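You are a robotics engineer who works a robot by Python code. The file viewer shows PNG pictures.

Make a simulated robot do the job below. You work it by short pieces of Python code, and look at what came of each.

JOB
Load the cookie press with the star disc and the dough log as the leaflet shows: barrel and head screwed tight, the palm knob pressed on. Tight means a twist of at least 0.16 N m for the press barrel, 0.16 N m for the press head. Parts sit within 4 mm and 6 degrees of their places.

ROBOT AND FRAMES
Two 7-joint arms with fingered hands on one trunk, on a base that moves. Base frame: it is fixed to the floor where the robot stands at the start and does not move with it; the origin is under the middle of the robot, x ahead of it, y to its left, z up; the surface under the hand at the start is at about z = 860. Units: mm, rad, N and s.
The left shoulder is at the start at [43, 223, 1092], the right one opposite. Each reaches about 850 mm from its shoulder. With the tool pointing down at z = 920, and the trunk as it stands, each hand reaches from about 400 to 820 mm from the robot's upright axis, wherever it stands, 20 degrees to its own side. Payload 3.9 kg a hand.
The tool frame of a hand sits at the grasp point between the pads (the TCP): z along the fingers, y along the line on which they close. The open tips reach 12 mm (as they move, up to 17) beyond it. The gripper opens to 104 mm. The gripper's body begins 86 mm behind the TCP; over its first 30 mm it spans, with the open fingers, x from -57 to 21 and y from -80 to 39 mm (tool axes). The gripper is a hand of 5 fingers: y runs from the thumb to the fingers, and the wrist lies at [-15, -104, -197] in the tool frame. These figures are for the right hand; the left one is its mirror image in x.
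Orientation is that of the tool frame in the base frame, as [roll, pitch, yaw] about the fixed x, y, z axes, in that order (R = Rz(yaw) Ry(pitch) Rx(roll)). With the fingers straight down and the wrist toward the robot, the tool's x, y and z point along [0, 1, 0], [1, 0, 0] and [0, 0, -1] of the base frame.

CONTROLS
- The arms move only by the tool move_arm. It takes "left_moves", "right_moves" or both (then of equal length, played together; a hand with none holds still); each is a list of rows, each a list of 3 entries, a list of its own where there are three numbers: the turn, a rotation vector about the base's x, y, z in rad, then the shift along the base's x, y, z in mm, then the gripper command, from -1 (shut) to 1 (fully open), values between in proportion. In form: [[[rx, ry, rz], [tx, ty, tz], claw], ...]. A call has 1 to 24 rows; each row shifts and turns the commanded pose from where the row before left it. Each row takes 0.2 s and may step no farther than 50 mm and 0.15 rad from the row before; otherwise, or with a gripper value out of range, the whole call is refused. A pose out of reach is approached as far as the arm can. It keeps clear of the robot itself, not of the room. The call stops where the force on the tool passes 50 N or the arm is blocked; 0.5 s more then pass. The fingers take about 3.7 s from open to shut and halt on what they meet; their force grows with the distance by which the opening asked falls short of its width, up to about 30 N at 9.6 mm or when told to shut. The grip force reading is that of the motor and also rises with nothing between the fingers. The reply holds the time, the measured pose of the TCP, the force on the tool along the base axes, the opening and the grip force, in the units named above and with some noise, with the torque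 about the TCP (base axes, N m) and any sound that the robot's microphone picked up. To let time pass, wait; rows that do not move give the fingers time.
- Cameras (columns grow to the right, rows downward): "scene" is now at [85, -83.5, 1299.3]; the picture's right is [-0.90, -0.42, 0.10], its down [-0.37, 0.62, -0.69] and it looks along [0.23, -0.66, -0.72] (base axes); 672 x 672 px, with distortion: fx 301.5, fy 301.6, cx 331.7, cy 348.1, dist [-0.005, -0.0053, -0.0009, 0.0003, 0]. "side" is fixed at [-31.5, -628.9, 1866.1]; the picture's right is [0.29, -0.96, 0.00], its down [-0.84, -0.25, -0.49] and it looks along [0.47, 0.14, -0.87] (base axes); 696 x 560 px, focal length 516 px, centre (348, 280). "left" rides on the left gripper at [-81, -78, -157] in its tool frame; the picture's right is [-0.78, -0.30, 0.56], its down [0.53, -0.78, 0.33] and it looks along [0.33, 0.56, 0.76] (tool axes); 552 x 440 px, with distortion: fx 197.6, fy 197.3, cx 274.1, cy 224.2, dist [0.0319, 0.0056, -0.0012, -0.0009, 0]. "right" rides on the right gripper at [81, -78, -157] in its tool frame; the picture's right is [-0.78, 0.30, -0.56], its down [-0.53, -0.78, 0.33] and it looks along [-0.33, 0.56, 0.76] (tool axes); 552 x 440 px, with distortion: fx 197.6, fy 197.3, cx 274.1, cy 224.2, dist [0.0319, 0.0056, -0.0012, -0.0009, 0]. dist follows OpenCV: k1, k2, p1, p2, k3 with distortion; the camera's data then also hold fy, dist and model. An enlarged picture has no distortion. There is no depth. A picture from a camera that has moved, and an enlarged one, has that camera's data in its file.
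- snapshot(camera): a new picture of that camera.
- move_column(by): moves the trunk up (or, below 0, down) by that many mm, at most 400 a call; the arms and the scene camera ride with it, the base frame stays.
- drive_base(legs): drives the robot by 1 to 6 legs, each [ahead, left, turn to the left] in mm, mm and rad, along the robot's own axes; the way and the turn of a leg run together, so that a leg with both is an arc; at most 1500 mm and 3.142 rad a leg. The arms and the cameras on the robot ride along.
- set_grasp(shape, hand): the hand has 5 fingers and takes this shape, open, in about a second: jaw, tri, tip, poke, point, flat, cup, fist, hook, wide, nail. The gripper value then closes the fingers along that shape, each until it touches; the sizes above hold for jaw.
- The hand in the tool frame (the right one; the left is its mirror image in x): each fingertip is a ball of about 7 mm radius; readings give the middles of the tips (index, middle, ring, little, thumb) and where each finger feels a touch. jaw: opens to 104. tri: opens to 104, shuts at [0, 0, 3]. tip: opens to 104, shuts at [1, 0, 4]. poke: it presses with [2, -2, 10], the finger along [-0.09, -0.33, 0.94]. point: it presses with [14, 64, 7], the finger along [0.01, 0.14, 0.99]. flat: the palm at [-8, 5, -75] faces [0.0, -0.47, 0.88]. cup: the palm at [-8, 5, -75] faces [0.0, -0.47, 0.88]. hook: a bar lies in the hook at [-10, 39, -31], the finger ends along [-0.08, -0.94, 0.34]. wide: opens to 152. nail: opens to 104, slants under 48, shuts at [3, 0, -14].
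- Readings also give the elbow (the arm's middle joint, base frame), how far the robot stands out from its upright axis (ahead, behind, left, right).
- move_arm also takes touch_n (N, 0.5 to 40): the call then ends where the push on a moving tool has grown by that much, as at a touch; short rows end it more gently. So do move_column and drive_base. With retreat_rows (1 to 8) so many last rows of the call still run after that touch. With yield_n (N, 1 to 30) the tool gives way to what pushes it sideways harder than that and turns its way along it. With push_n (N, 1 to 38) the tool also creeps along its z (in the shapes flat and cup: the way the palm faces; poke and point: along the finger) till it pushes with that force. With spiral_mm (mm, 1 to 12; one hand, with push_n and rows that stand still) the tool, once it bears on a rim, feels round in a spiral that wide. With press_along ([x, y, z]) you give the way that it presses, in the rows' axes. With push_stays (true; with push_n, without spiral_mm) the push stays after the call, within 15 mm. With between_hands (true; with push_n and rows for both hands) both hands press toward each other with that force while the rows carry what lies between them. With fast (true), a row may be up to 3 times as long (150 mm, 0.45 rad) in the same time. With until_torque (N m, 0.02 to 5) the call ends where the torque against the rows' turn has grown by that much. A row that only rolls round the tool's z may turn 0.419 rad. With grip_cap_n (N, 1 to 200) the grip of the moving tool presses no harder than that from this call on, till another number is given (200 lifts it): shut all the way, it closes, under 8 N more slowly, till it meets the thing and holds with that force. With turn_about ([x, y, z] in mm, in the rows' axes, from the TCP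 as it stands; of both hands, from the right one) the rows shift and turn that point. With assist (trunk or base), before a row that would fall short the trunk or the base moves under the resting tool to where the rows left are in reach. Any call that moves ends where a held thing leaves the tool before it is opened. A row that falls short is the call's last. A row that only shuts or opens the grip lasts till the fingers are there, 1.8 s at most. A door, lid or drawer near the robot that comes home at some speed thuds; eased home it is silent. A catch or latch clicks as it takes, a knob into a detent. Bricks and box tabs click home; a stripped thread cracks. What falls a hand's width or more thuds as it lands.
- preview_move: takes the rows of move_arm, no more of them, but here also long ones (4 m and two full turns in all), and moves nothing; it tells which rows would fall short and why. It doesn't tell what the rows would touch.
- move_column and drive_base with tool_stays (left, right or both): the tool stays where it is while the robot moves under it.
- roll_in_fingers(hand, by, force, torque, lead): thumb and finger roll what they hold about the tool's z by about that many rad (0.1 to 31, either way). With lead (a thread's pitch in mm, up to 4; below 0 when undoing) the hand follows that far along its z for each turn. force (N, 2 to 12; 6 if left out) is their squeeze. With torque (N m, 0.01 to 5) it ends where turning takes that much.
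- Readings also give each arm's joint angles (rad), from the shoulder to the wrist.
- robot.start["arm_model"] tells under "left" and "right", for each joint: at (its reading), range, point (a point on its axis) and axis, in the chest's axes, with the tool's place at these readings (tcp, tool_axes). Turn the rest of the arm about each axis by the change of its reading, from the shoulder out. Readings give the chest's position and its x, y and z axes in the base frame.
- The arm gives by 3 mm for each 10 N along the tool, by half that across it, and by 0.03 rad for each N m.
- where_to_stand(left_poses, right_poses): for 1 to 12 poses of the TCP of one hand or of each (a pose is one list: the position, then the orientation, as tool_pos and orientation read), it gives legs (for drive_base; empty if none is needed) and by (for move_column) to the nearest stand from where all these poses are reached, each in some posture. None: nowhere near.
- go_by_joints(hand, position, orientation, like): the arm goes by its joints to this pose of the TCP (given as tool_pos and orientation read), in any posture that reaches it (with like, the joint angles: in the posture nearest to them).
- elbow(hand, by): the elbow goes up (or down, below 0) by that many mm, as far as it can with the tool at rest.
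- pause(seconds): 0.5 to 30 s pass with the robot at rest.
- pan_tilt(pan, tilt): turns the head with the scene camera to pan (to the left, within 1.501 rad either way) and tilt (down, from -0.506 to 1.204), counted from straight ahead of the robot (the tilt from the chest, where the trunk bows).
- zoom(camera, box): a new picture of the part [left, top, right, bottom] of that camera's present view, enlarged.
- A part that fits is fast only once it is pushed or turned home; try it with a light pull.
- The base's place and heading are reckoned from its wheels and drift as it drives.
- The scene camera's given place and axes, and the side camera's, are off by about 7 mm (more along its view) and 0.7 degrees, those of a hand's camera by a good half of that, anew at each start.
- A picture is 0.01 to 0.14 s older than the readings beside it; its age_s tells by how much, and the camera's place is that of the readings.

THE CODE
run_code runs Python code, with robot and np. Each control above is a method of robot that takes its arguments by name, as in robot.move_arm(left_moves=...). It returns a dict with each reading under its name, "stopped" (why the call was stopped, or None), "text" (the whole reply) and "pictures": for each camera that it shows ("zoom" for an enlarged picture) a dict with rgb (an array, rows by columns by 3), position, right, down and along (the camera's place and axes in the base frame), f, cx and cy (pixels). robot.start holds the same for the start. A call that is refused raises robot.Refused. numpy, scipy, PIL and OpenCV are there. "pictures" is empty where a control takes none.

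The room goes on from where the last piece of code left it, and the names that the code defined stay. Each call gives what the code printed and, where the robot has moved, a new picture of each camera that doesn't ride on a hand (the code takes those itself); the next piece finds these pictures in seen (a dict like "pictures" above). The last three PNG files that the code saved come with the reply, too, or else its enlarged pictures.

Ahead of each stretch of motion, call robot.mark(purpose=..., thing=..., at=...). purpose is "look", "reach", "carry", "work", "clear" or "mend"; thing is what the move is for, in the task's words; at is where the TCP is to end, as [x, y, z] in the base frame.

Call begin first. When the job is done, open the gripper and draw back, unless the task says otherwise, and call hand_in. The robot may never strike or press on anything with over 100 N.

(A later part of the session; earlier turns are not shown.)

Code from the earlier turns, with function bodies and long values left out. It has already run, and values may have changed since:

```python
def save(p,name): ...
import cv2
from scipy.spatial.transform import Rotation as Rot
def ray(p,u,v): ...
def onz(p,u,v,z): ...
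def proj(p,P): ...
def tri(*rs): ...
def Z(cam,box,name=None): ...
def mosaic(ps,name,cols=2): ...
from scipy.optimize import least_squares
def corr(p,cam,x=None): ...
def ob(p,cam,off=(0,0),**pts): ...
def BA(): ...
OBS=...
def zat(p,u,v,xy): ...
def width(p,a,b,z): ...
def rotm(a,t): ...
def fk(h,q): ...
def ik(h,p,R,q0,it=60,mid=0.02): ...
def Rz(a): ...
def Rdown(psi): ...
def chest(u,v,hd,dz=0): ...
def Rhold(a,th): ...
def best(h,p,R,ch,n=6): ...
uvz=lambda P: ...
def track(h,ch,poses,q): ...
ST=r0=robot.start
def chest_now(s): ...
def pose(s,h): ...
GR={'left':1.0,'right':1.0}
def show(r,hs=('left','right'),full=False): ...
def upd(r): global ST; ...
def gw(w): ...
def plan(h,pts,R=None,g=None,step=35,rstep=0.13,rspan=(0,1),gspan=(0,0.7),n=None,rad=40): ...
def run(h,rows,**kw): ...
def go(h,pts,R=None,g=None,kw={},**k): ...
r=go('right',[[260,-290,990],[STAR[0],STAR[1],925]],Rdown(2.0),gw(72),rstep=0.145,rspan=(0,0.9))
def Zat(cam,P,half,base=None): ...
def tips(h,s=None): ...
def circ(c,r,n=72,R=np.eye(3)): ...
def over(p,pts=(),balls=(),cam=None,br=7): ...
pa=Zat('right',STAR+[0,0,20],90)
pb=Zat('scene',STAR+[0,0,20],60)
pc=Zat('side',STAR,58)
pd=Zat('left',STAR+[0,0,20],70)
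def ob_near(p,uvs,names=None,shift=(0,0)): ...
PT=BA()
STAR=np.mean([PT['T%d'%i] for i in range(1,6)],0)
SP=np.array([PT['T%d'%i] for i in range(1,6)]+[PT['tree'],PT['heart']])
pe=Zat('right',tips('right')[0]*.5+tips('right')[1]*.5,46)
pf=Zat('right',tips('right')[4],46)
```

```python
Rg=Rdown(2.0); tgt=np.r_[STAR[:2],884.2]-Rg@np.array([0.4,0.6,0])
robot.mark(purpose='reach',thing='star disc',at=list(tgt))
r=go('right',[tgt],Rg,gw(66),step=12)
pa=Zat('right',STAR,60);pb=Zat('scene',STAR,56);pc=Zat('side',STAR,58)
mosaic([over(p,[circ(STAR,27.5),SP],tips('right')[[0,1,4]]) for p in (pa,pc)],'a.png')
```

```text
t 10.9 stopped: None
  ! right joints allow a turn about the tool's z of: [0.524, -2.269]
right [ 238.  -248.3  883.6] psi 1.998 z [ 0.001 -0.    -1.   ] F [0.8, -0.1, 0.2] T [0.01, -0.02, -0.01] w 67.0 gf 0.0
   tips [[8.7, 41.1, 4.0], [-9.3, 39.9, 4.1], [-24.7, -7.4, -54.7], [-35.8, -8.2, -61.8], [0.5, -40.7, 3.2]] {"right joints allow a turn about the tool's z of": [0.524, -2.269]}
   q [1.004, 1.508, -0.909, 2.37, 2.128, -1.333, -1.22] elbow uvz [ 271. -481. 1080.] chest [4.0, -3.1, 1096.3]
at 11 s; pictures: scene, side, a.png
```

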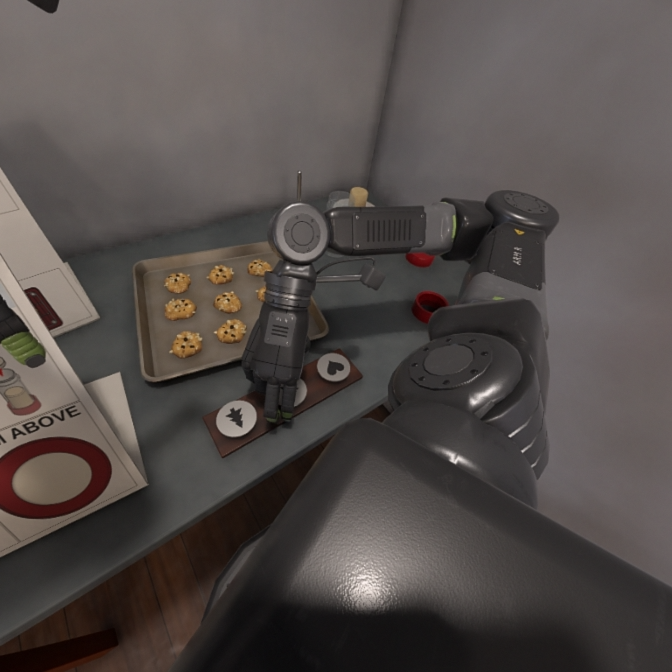

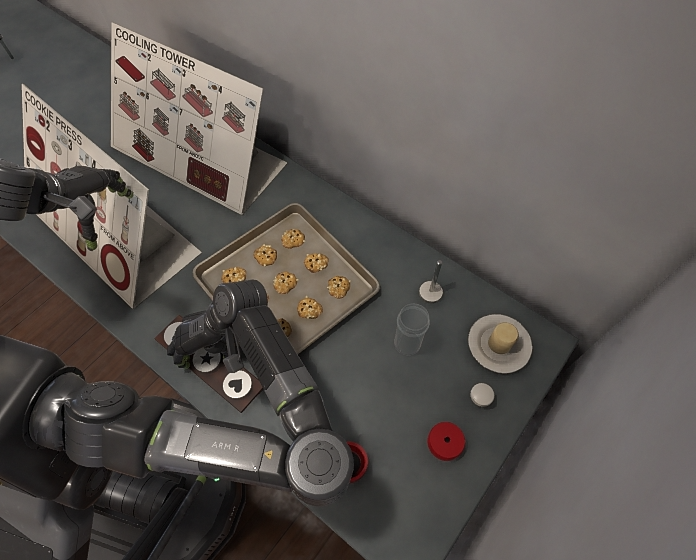

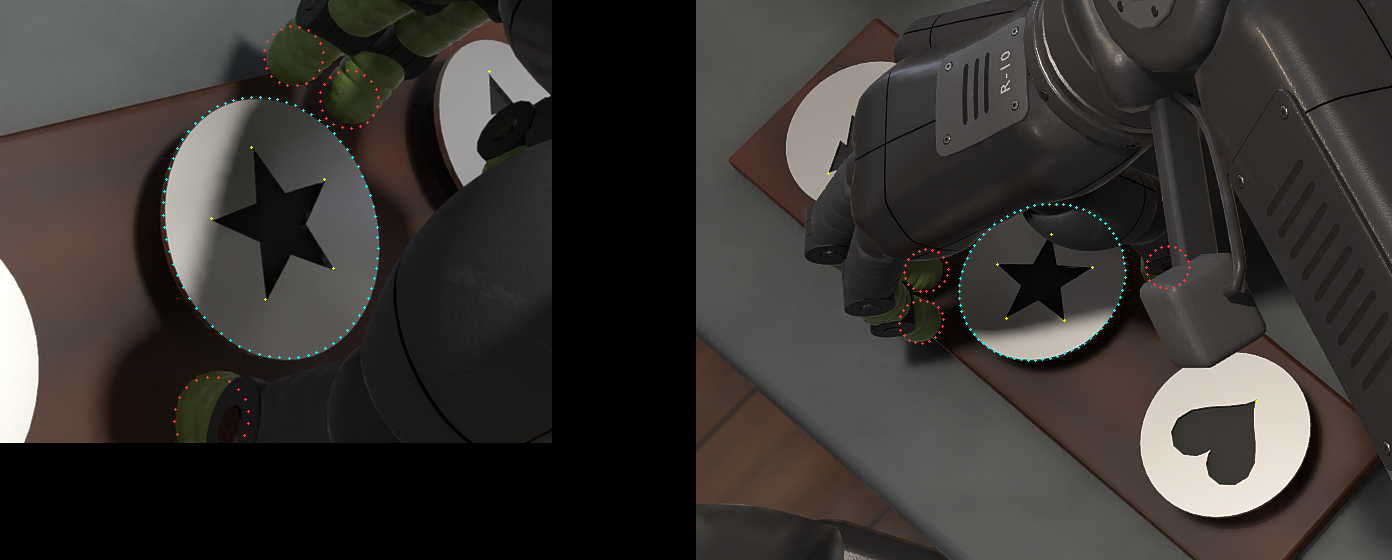

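```python
O=[0.,0.,0.]
def grip(h,g,n=1,**kw):
    r=run(h,[[O,O,float(g)]]*n,**kw);show(r,[h]);return r
r=run('right',[[O,[0,0,0.9],gw(60)],[O,O,gw(44)],[O,O,gw(44)]],grip_cap_n=7);show(r,['right'])
pa=Zat('right',STAR,70);pc=Zat('side',STAR,58)
mosaic([over(p,[circ(STAR,27.4),SP],tips('right')[[0,1,4]]) for p in (pa,pc)],'a.png')
```

```text
t 13.1 stopped: None
  ! right joints allow a turn about the tool's z of: [0.524, -2.269]
right [ 238.  -248.4  883.6] psi 1.998 z [ 0.001 -0.    -1.   ] F [0.9, 0.1, 0.4] T [-0.02, -0.02, 0.03] w 41.6 gf 4.5
   tips [[7.8, 28.2, 2.9], [-8.8, 26.0, 3.4], [-24.8, -6.7, -60.9], [-35.5, -7.4, -66.9], [0.3, -25.1, 2.5]] {'right_mean force': [0.37, -0.35, 0.0], 'right_touch': [None, None, None, None, [1.0, -18.3, 2.6]], "right joints allow a turn about the tool's z of": [0.524, -2.269]}
at 13 s; pictures: scene, side, a.png
```

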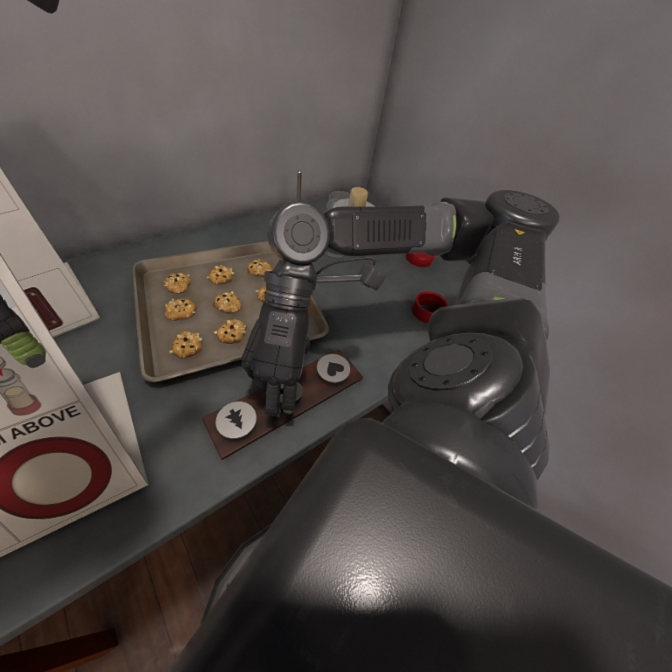

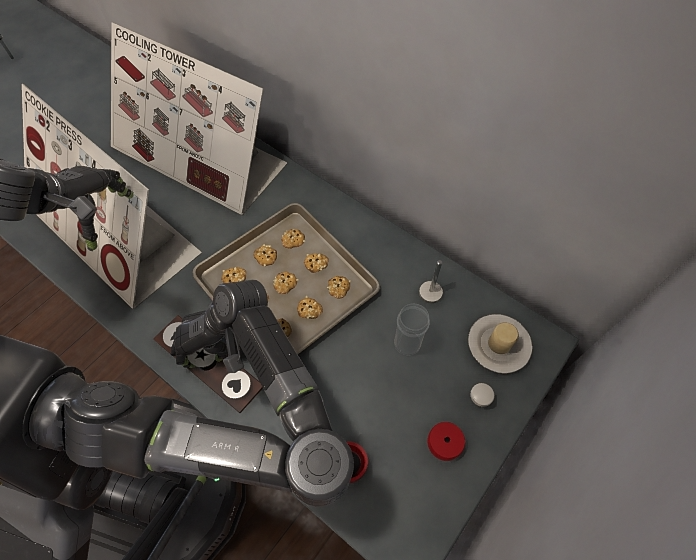

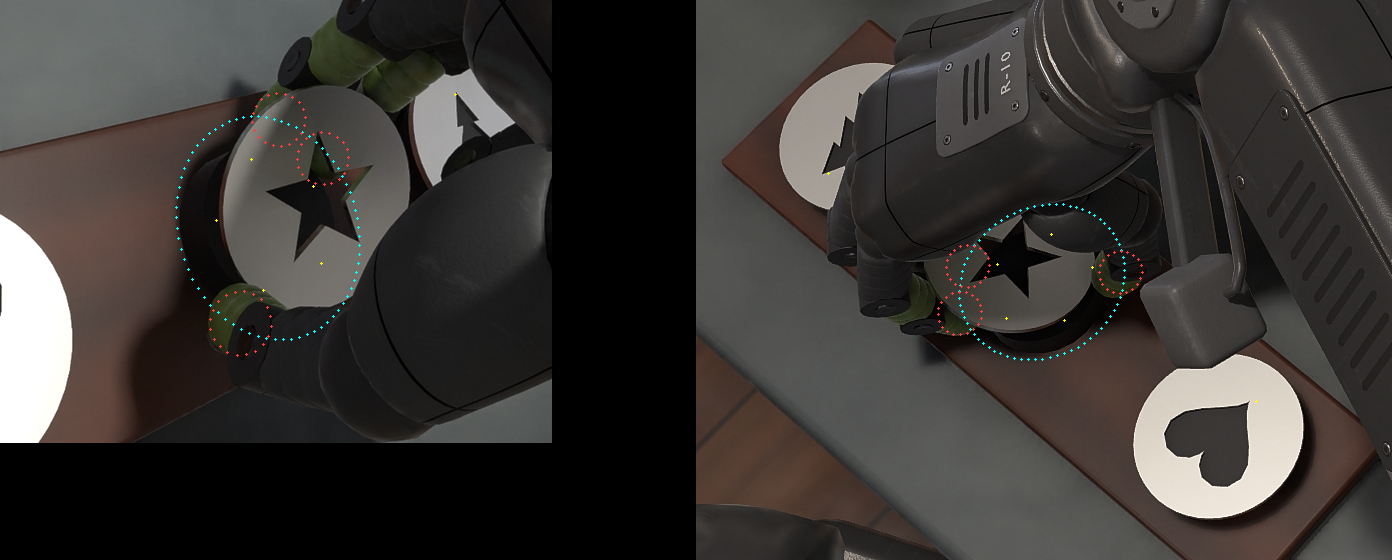

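```python
c0=STAR+[-3,8,6]
pa=Zat('right',c0,55);pb=Zat('scene',c0,56);pc=Zat('side',c0,58);pd=Zat('left',c0,50)
mosaic([pa,pc,pd,pb],'a.png'); show(ST,['right'])
```

```text
t 13.1 stopped: None
  ! right joints allow a turn about the tool's z of: [0.524, -2.269]
right [ 238.  -248.4  883.6] psi 1.998 z [ 0.001 -0.    -1.   ] F [0.9, 0.1, 0.4] T [-0.02, -0.02, 0.03] w 41.6 gf 4.5
   tips [[7.8, 28.2, 2.9], [-8.8, 26.0, 3.4], [-24.8, -6.7, -60.9], [-35.5, -7.4, -66.9], [0.3, -25.1, 2.5]] {'right_mean force': [0.37, -0.35, 0.0], 'right_touch': [None, None, None, None, [1.0, -18.3, 2.6]], "right joints allow a turn about the tool's z of": [0.524, -2.269]}
at 13 s; pictures: a.png
```

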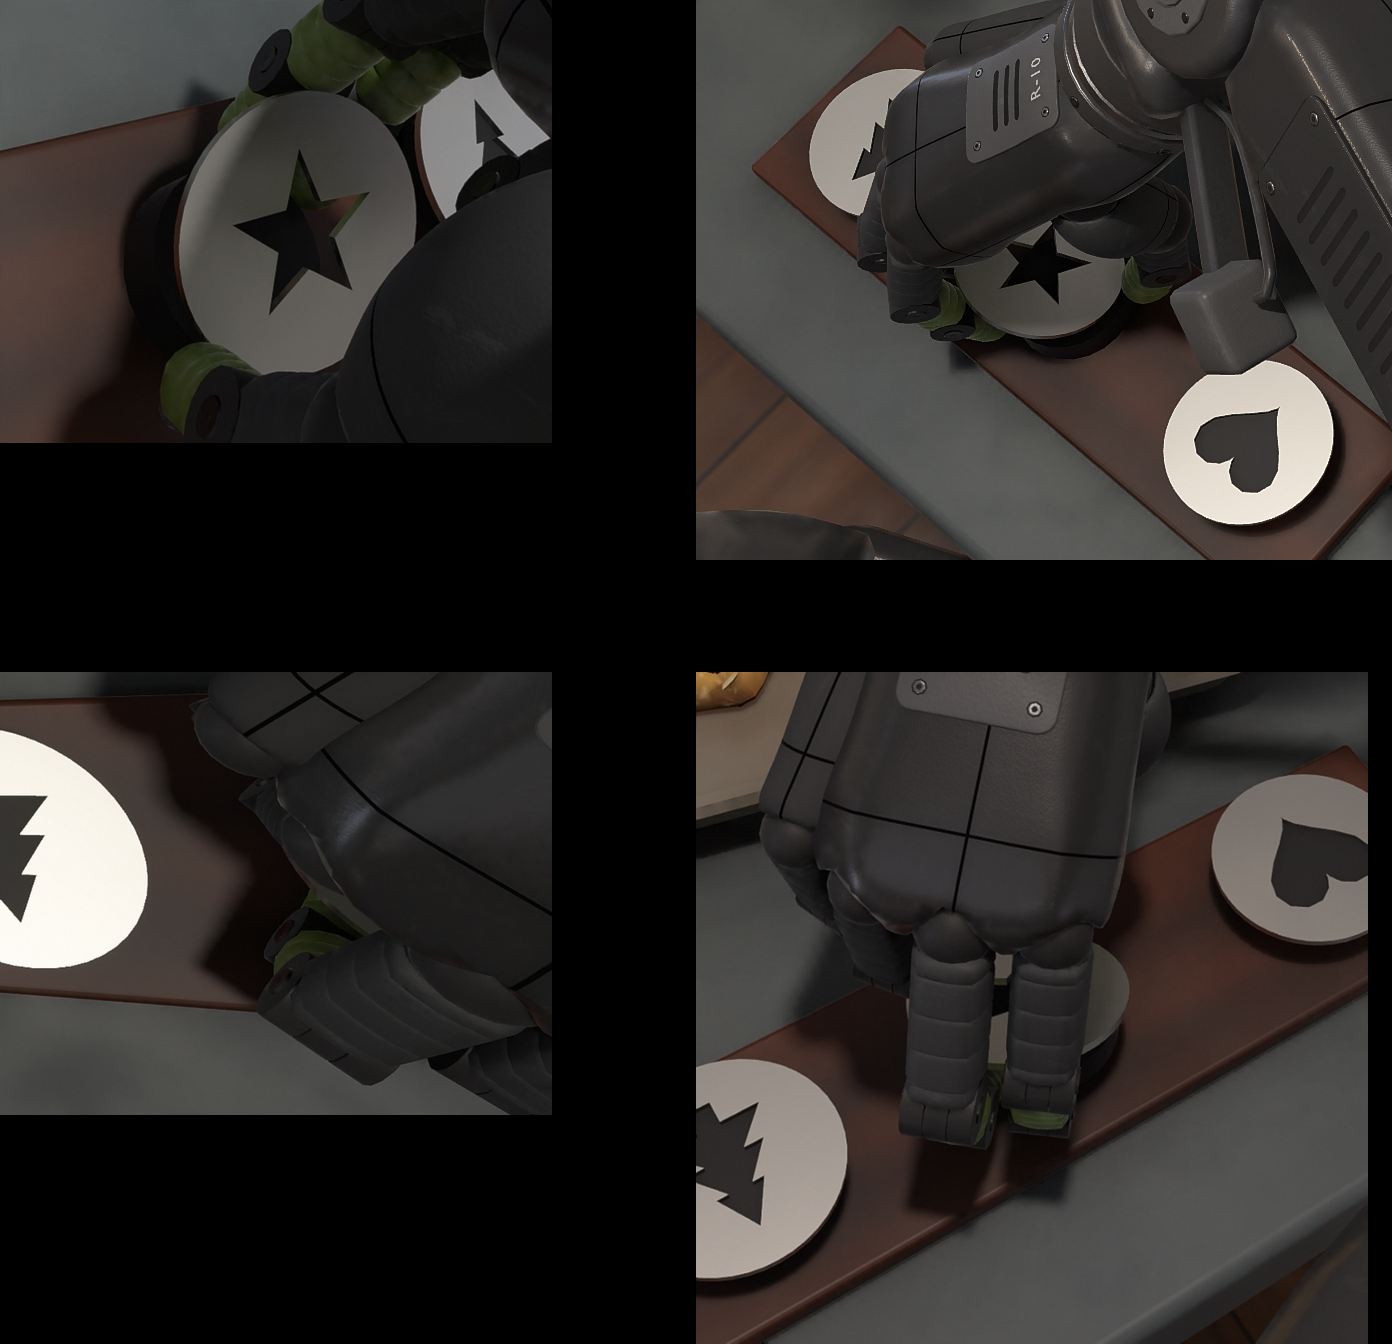

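```python
M5=np.array([PT['T%d'%i] for i in range(1,6)])-STAR; M5[:,2]=0
print(np.linalg.norm(M5,axis=1))
def fitstar(obs,x0=None):
    def f(x):
        P=M5@Rot.from_rotvec(x[3:]).as_matrix().T+x[:3]
        return np.concatenate([proj(corr(p,p['cam']),P[i-1])[0]-uv for p,i,uv in obs])
    s=least_squares(f,x0 if x0 is not None else np.r_[STAR,0,0,0]);print('res',s.fun.round(1));return s.x
x=fitstar([(pa,4,(300,148)),(pa,3,(233,226)),(pa,2,(271,315)),(pa,1,(353,290)),(pa,5,(369,192)),(pc,2,(1090-696,263)),(pc,3,(1059-696,305)),(pc,4,(999-696,291))])
p,R=pose(ST,'right');print(x,'tool',R.T@(x[:3]-p),'normal tool',R.T@Rot.from_rotvec(x[3:]).as_matrix()[:,2])
Rd=Rot.from_rotvec(x[3:]).as_matrix()
sh_=onz(corr(pc,'side'),1279-696,407,882.5)-PT['heart'];print('board shift',sh_)
pc0=STAR+sh_*[1,1,0]
mosaic([over(q,[circ(x[:3],27.4,R=Rd),circ(pc0-[0,0,3],22),circ(pc0-[0,0,17],22)],tips('right')[[0,1,4]]) for q in (pa,pc,pb)],'a.png')
```

```text
[16.569 16.817 16.494 16.711 16.77 ]
res [-1.7  1.5  1.2 -1.9 -0.9 -1.2 -0.4 -0.8  1.   0.3  1.4 -2.4  0.2 -0.5  1.3 -0.1]
[ 239.522 -237.671  890.893    0.306    0.264   -0.057] tool [-5.842  9.127 -7.293] normal tool [-0.1   -0.381 -0.919]
board shift [-0.91   2.121  0.384]
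at 13 s; pictures: a.png
```

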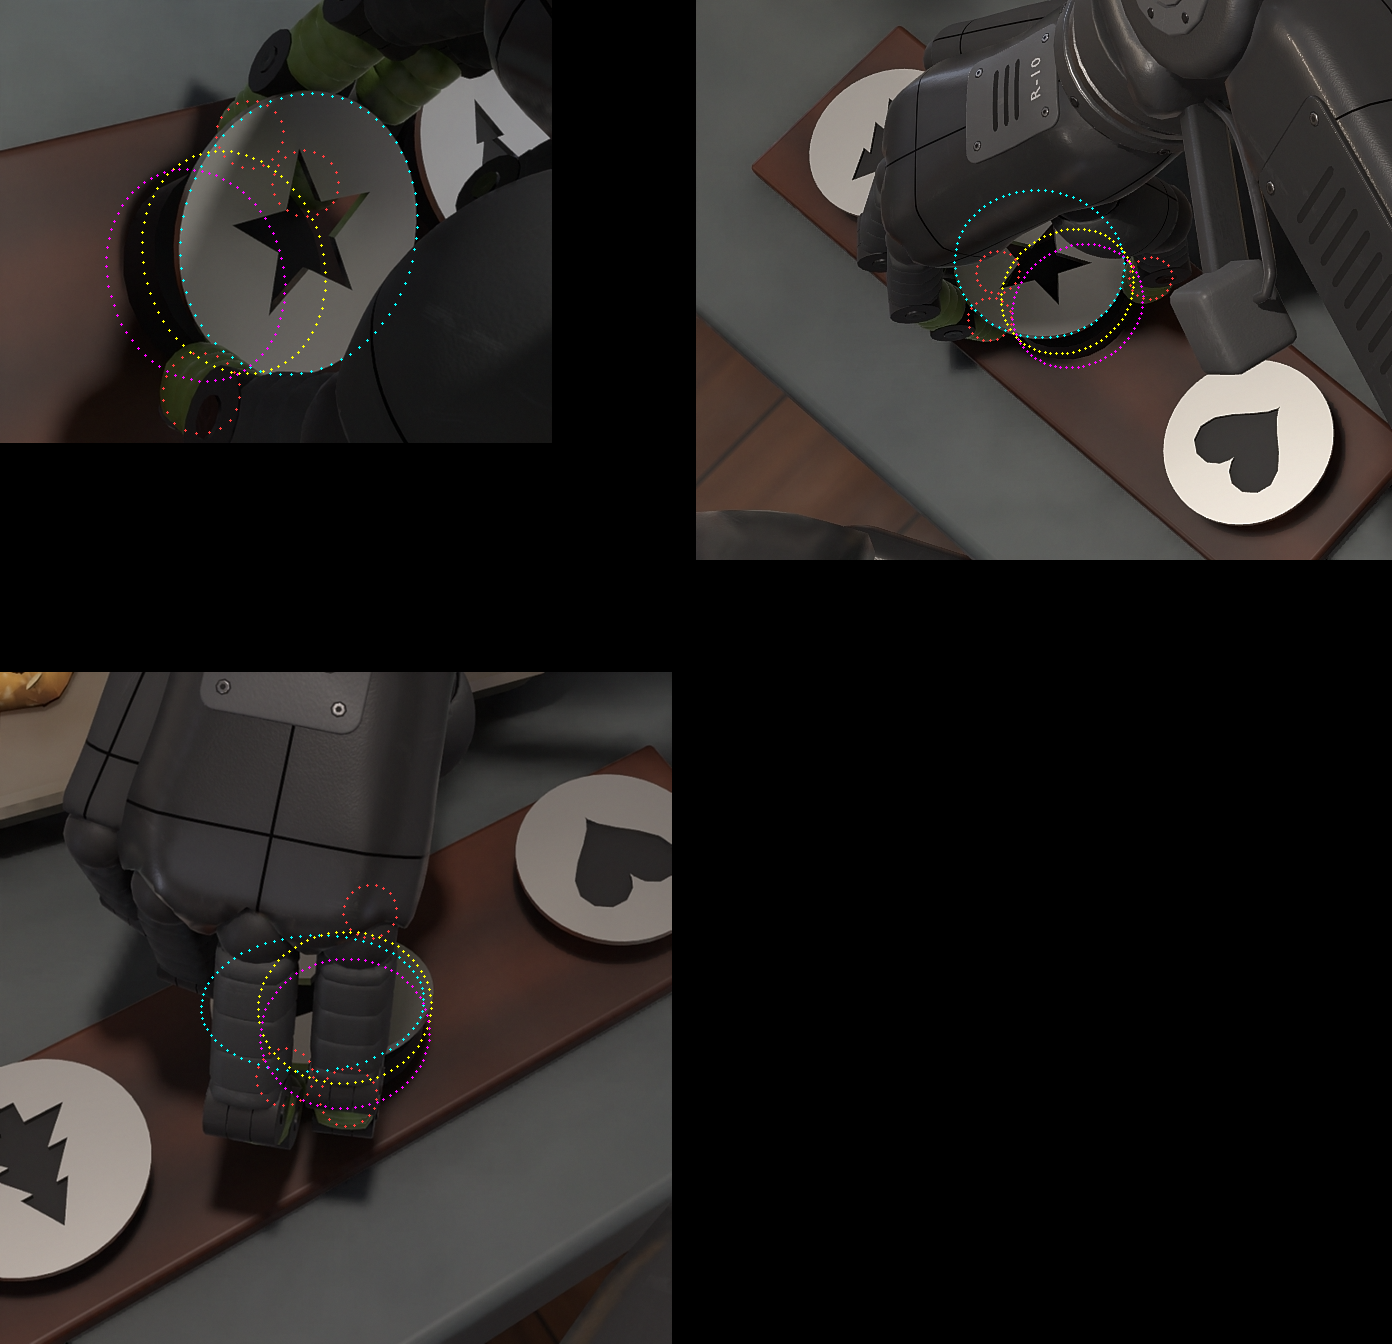

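```python
robot.mark(purpose='mend',thing='star disc',at=list(pose(ST,'right')[0]))
r=run('right',[[O,O,gw(w)] for w in (48,52,56,60,64,68,72,76,80)]);show(r,['right'])
pa=Zat('right',STAR,65);pb=Zat('scene',STAR,56);pc=Zat('side',STAR,58)
mosaic([over(q,[],tips('right')[[0,1,4]]) for q in (pa,pc,pb)],'a.png')
```

```text
t 18.1 stopped: None
  ! right joints allow a turn about the tool's z of: [0.524, -2.269]
right [ 238.4 -248.7  886.4] psi 1.998 z [ 0.001 -0.    -1.   ] F [-0.6, 0.8, 0.4] T [0.0, 0.0, -0.01] w 77.6 gf 0.0
   tips [[8.8, 46.1, 3.4], [-8.5, 46.7, 2.9], [-24.5, -6.5, -55.1], [-37.5, -8.2, -61.5], [0.1, -48.1, 2.9]] {'right_mean force': [0.09, -0.01, 0.05], "right joints allow a turn about the tool's z of": [0.524, -2.269]}
at 18 s; pictures: scene, side, a.png
```

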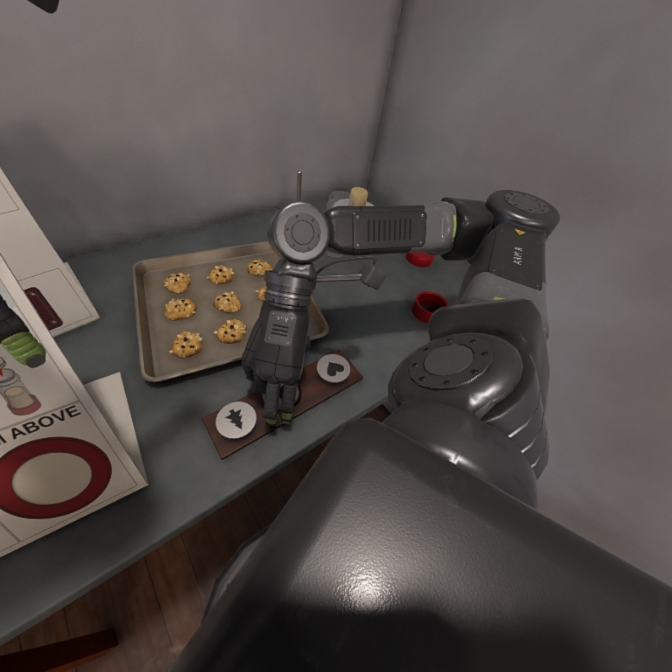

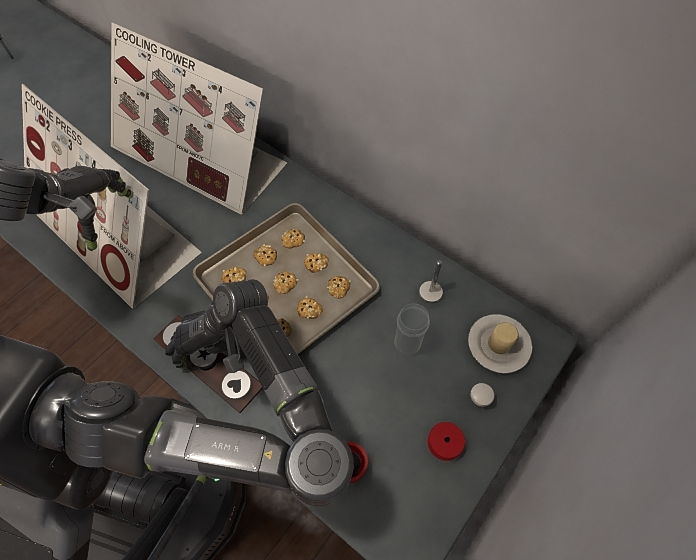

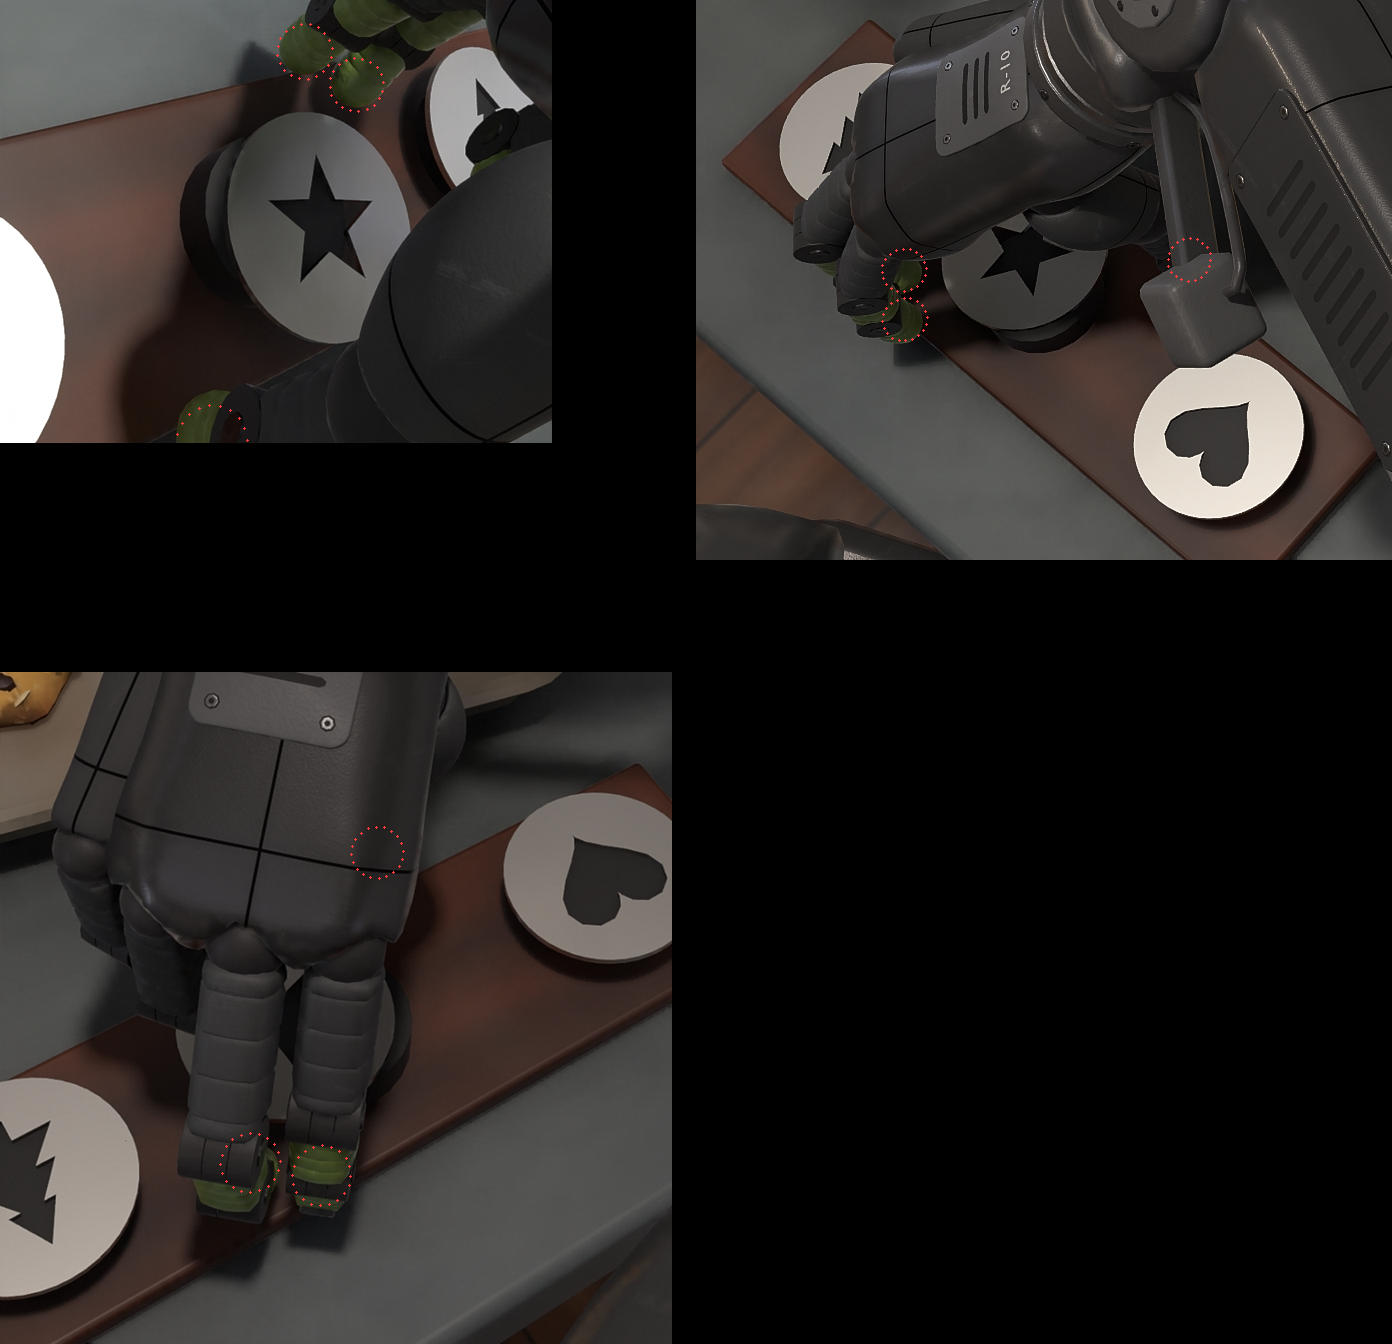

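```python
x=fitstar([(pa,4,(316,154)),(pa,3,(268,202)),(pa,2,(301,283)),(pa,1,(365,276)),(pa,5,(373,201)),(pc,2,(1070-696,254)),(pc,3,(1033-696,296)),(pc,4,(979-696,279))])
p,R=pose(ST,'right');print(x,'tool',R.T@(x[:3]-p))
STAR2=x[:3].copy()
# fingertip ball centres as drawn vs. seen
tm=tips('right')[:2].mean(0)
qa=Zat('right',tm,46);qb=Zat('side',tm,58);qc=Zat('left',tm,46);qd=Zat('right',tips('right')[4],46)
def crop(im,p,P,h=110,k=3):
    u,v=proj(corr(p,p['cam']),P)[0].round().astype(int);H,W=im.shape[:2]
    u=int(np.clip(u,h,W-h));v=int(np.clip(v,h,H-h))
    c=cv2.resize(im[v-h:v+h,u-h:u+h],None,fx=k,fy=k,interpolation=cv2.INTER_CUBIC)
    return (255*(c/255.)**0.65).astype(np.uint8)
mosaic([crop(over(q,[circ(STAR2,27.4)],tips('right')[[0,1,4]]),q,P) for q,P in ((qa,tm),(qb,tm),(qc,tm),(qd,tips('right')[4]))],'a.png')
```

```text
res [-1.7 -0.9 -1.1 -2.5 -2.1 -0.9  0.7  1.3 -0.3 -1.1  3.2 -4.9 -1.  -1.8  0.1 -1.6]
[ 245.162 -237.971  883.932    0.011   -0.037   -0.279] tool [-10.6     6.96    2.475]
at 18 s; pictures: a.png
```

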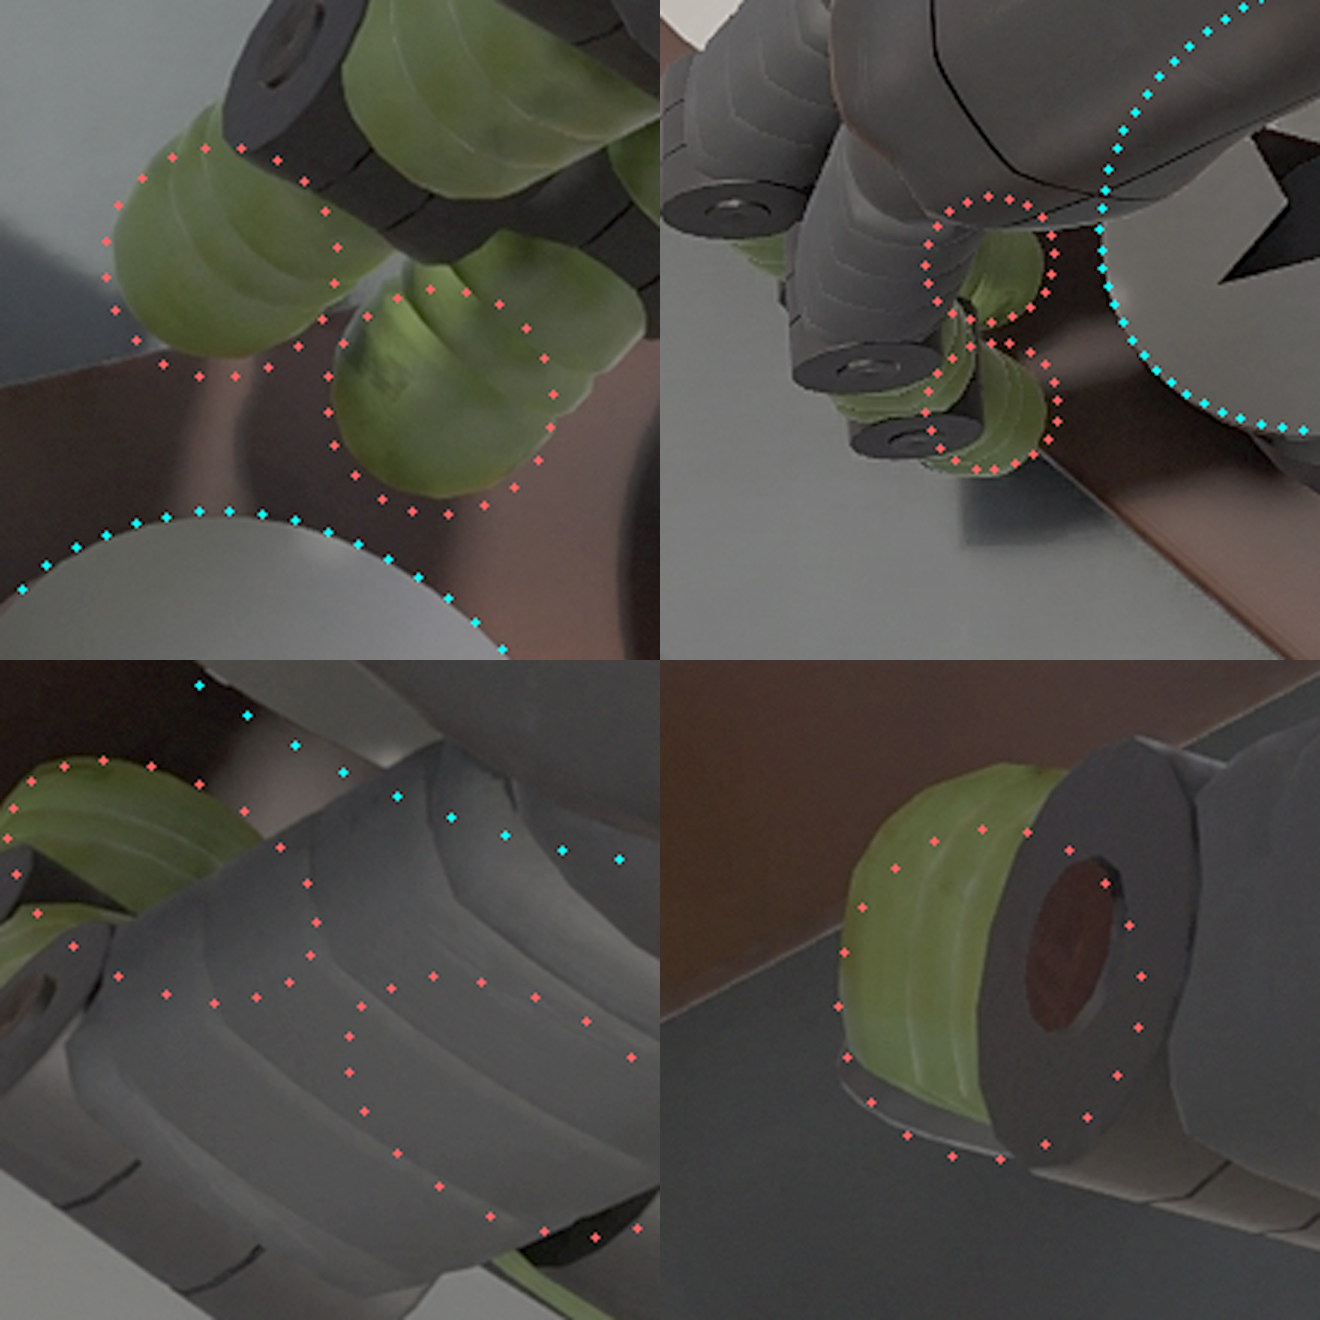

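```python
tgt=np.r_[STAR2[:2],886.8]-Rg@np.array([0.1,0.6,0])
robot.mark(purpose='reach',thing='star disc',at=list(tgt))
r=go('right',[tgt],Rg,gw(64),step=6,gspan=(0.3,1))
def lookdisc(c):
    global pa,pc
    pa=Zat('right',c,62);pc=Zat('side',c,58)
    mosaic([over(q,[circ(c,27.4)],tips('right')[[0,1,4]]) for q in (pa,pc)],'a.png')
lookdisc(STAR2)
```

```text
t 19.2 stopped: None
  ! right joints allow a turn about the tool's z of: [0.524, -2.443]
right [ 244.8 -239.8  885.7] psi 1.998 z [ 0.001 -0.    -1.   ] F [-0.2, 0.1, -0.3] T [0.02, -0.02, 0.02] w 61.4 gf 0.0
   tips [[8.9, 37.5, 3.9], [-8.8, 38.6, 4.6], [-25.1, -6.6, -56.1], [-35.4, -8.2, -61.1], [0.7, -36.2, 3.0]] {"right joints allow a turn about the tool's z of": [0.524, -2.443]}
   q [1.019, 1.449, -0.901, 2.36, 2.107, -1.349, -1.164] elbow uvz [ 284. -473. 1067.] chest [4.0, -3.1, 1096.3]
at 19 s; pictures: scene, side, a.png
```

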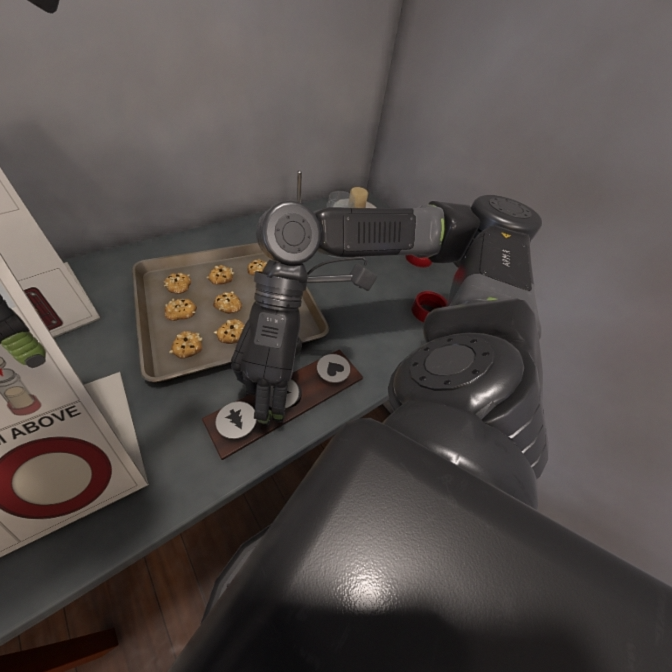

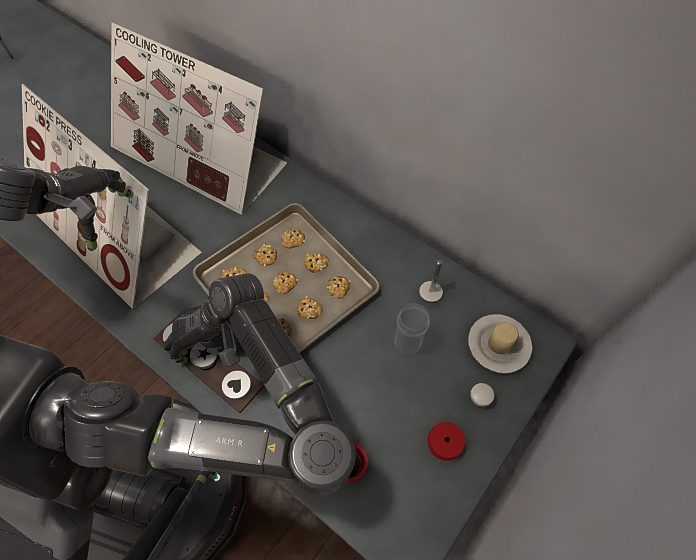

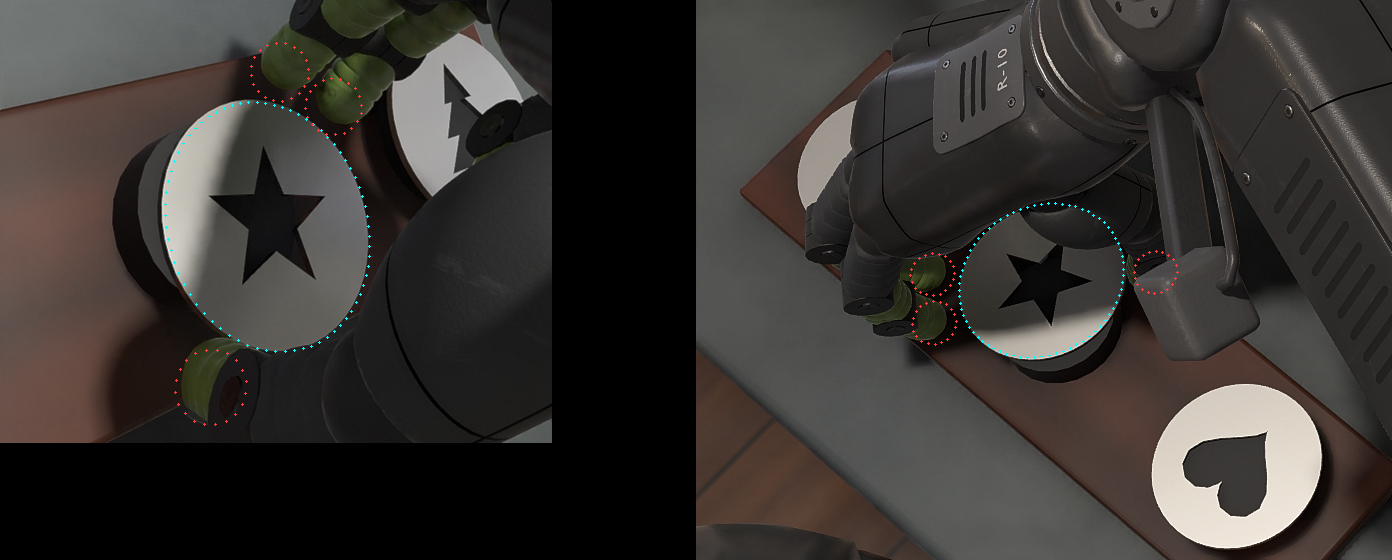

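```python
r=run('right',[[O,[0,0,0.6],gw(57)],[O,O,gw(52)],[O,O,gw(52)]],grip_cap_n=5);show(r,['right'])
lookdisc(STAR2)
```

```text
t 20.8 stopped: None
  ! right joints allow a turn about the tool's z of: [0.524, -2.443]
right [ 244.7 -239.6  885.8] psi 1.998 z [ 0.001 -0.    -1.   ] F [-0.4, 0.4, 0.0] T [-0.04, -0.02, 0.01] w 49.9 gf 1.3
   tips [[9.2, 32.8, 4.0], [-8.9, 32.8, 4.7], [-25.2, -6.1, -60.8], [-35.5, -6.7, -66.6], [0.0, -34.1, 2.6]] {'right_mean force': [-0.21, -0.07, -0.23], 'right_touch': [[7.0, 27.1, 4.2], [-6.6, 26.8, 3.6], None, None, [-0.1, -25.6, 4.2]], "right joints allow a turn about the tool's z of": [0.524, -2.443]}
at 21 s; pictures: scene, side, a.png
```

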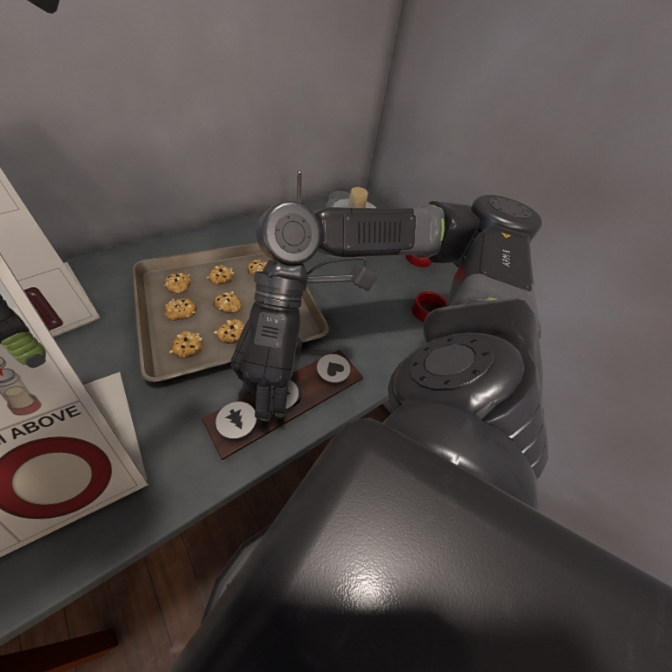

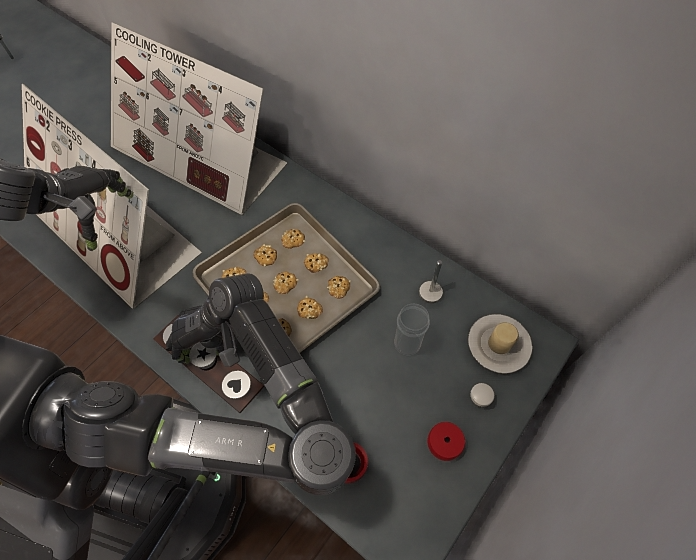

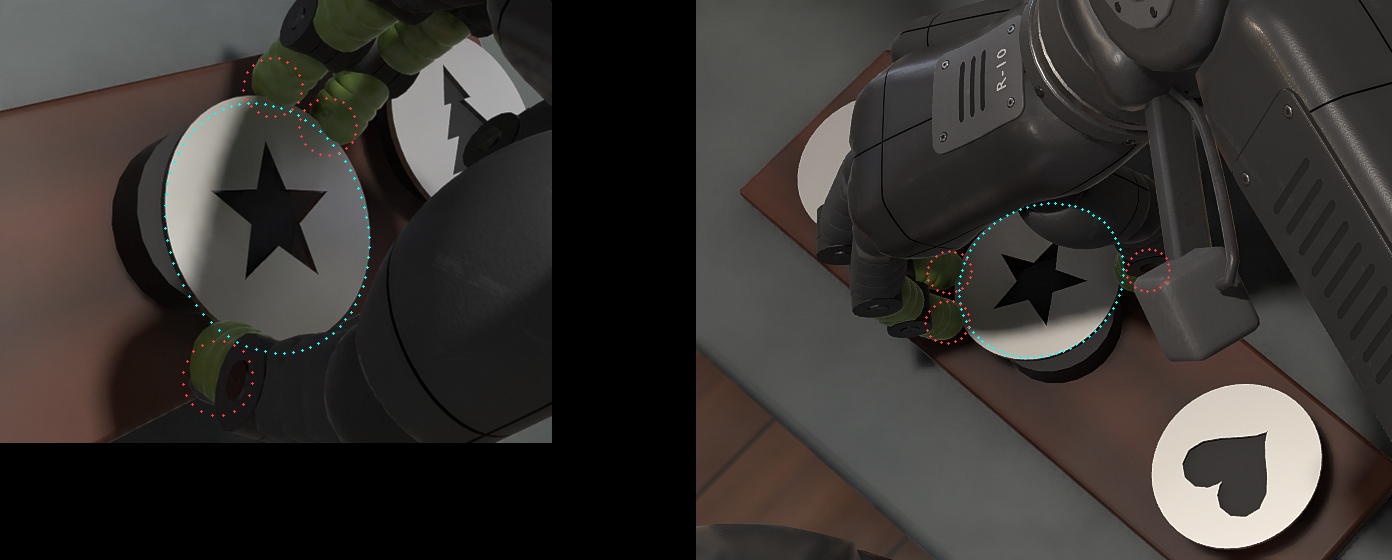

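```python
RING=PT['ringc'].copy()
robot.mark(purpose='carry',thing='star disc',at=[RING[0],RING[1],899])
p,R=pose(ST,'right')
r=go('right',[p+[0,0,16]],step=6)
t=r.get('right_touch')
if t and all(t[i] is not None for i in (0,1,4)) and max(abs(t[i][2]-4) for i in (0,1,4))<2:
    r=go('right',[[p[0]-8,p[1]-25,925],[RING[0]+10,RING[1]+30,925],[RING[0],RING[1],908]],Rdown(1.5),step=24,rspan=(0.15,0.9))
    p,R=pose(ST,'right')
    pa=Zat('right',RING+[0,0,5],70);pb=Zat('scene',RING,56);pc=Zat('side',RING,58);pd=Zat('left',RING,46)
    mosaic([over(q,[circ(RING,34.2)]) for q in (pa,pc,pd,pb)],'a.png')
else: lookdisc(STAR2)
```

```text
t 22.1 stopped: None
  ! right joints allow a turn about the tool's z of: [0.524, -2.443]
right [ 245.6 -239.6  900.8] psi 1.998 z [ 0.001 -0.    -1.   ] F [1.0, -0.2, -1.4] T [0.01, 0.01, 0.02] w 50.8 gf 0.7
   tips [[9.2, 32.8, 4.0], [-8.9, 32.8, 4.7], [-25.2, -6.3, -56.6], [-35.9, -8.3, -63.5], [0.0, -34.1, 2.6]] {'right_touch': [[6.7, 26.8, 3.9], None, None, None, [0.9, -26.4, 4.3]], "right joints allow a turn about the tool's z of": [0.524, -2.443]}
   q [1.051, 1.443, -0.869, 2.361, 2.147, -1.384, -1.134] elbow uvz [ 287. -474. 1068.] chest [3.9, -2.6, 1095.5]
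at 22 s; pictures: scene, side, a.png
```

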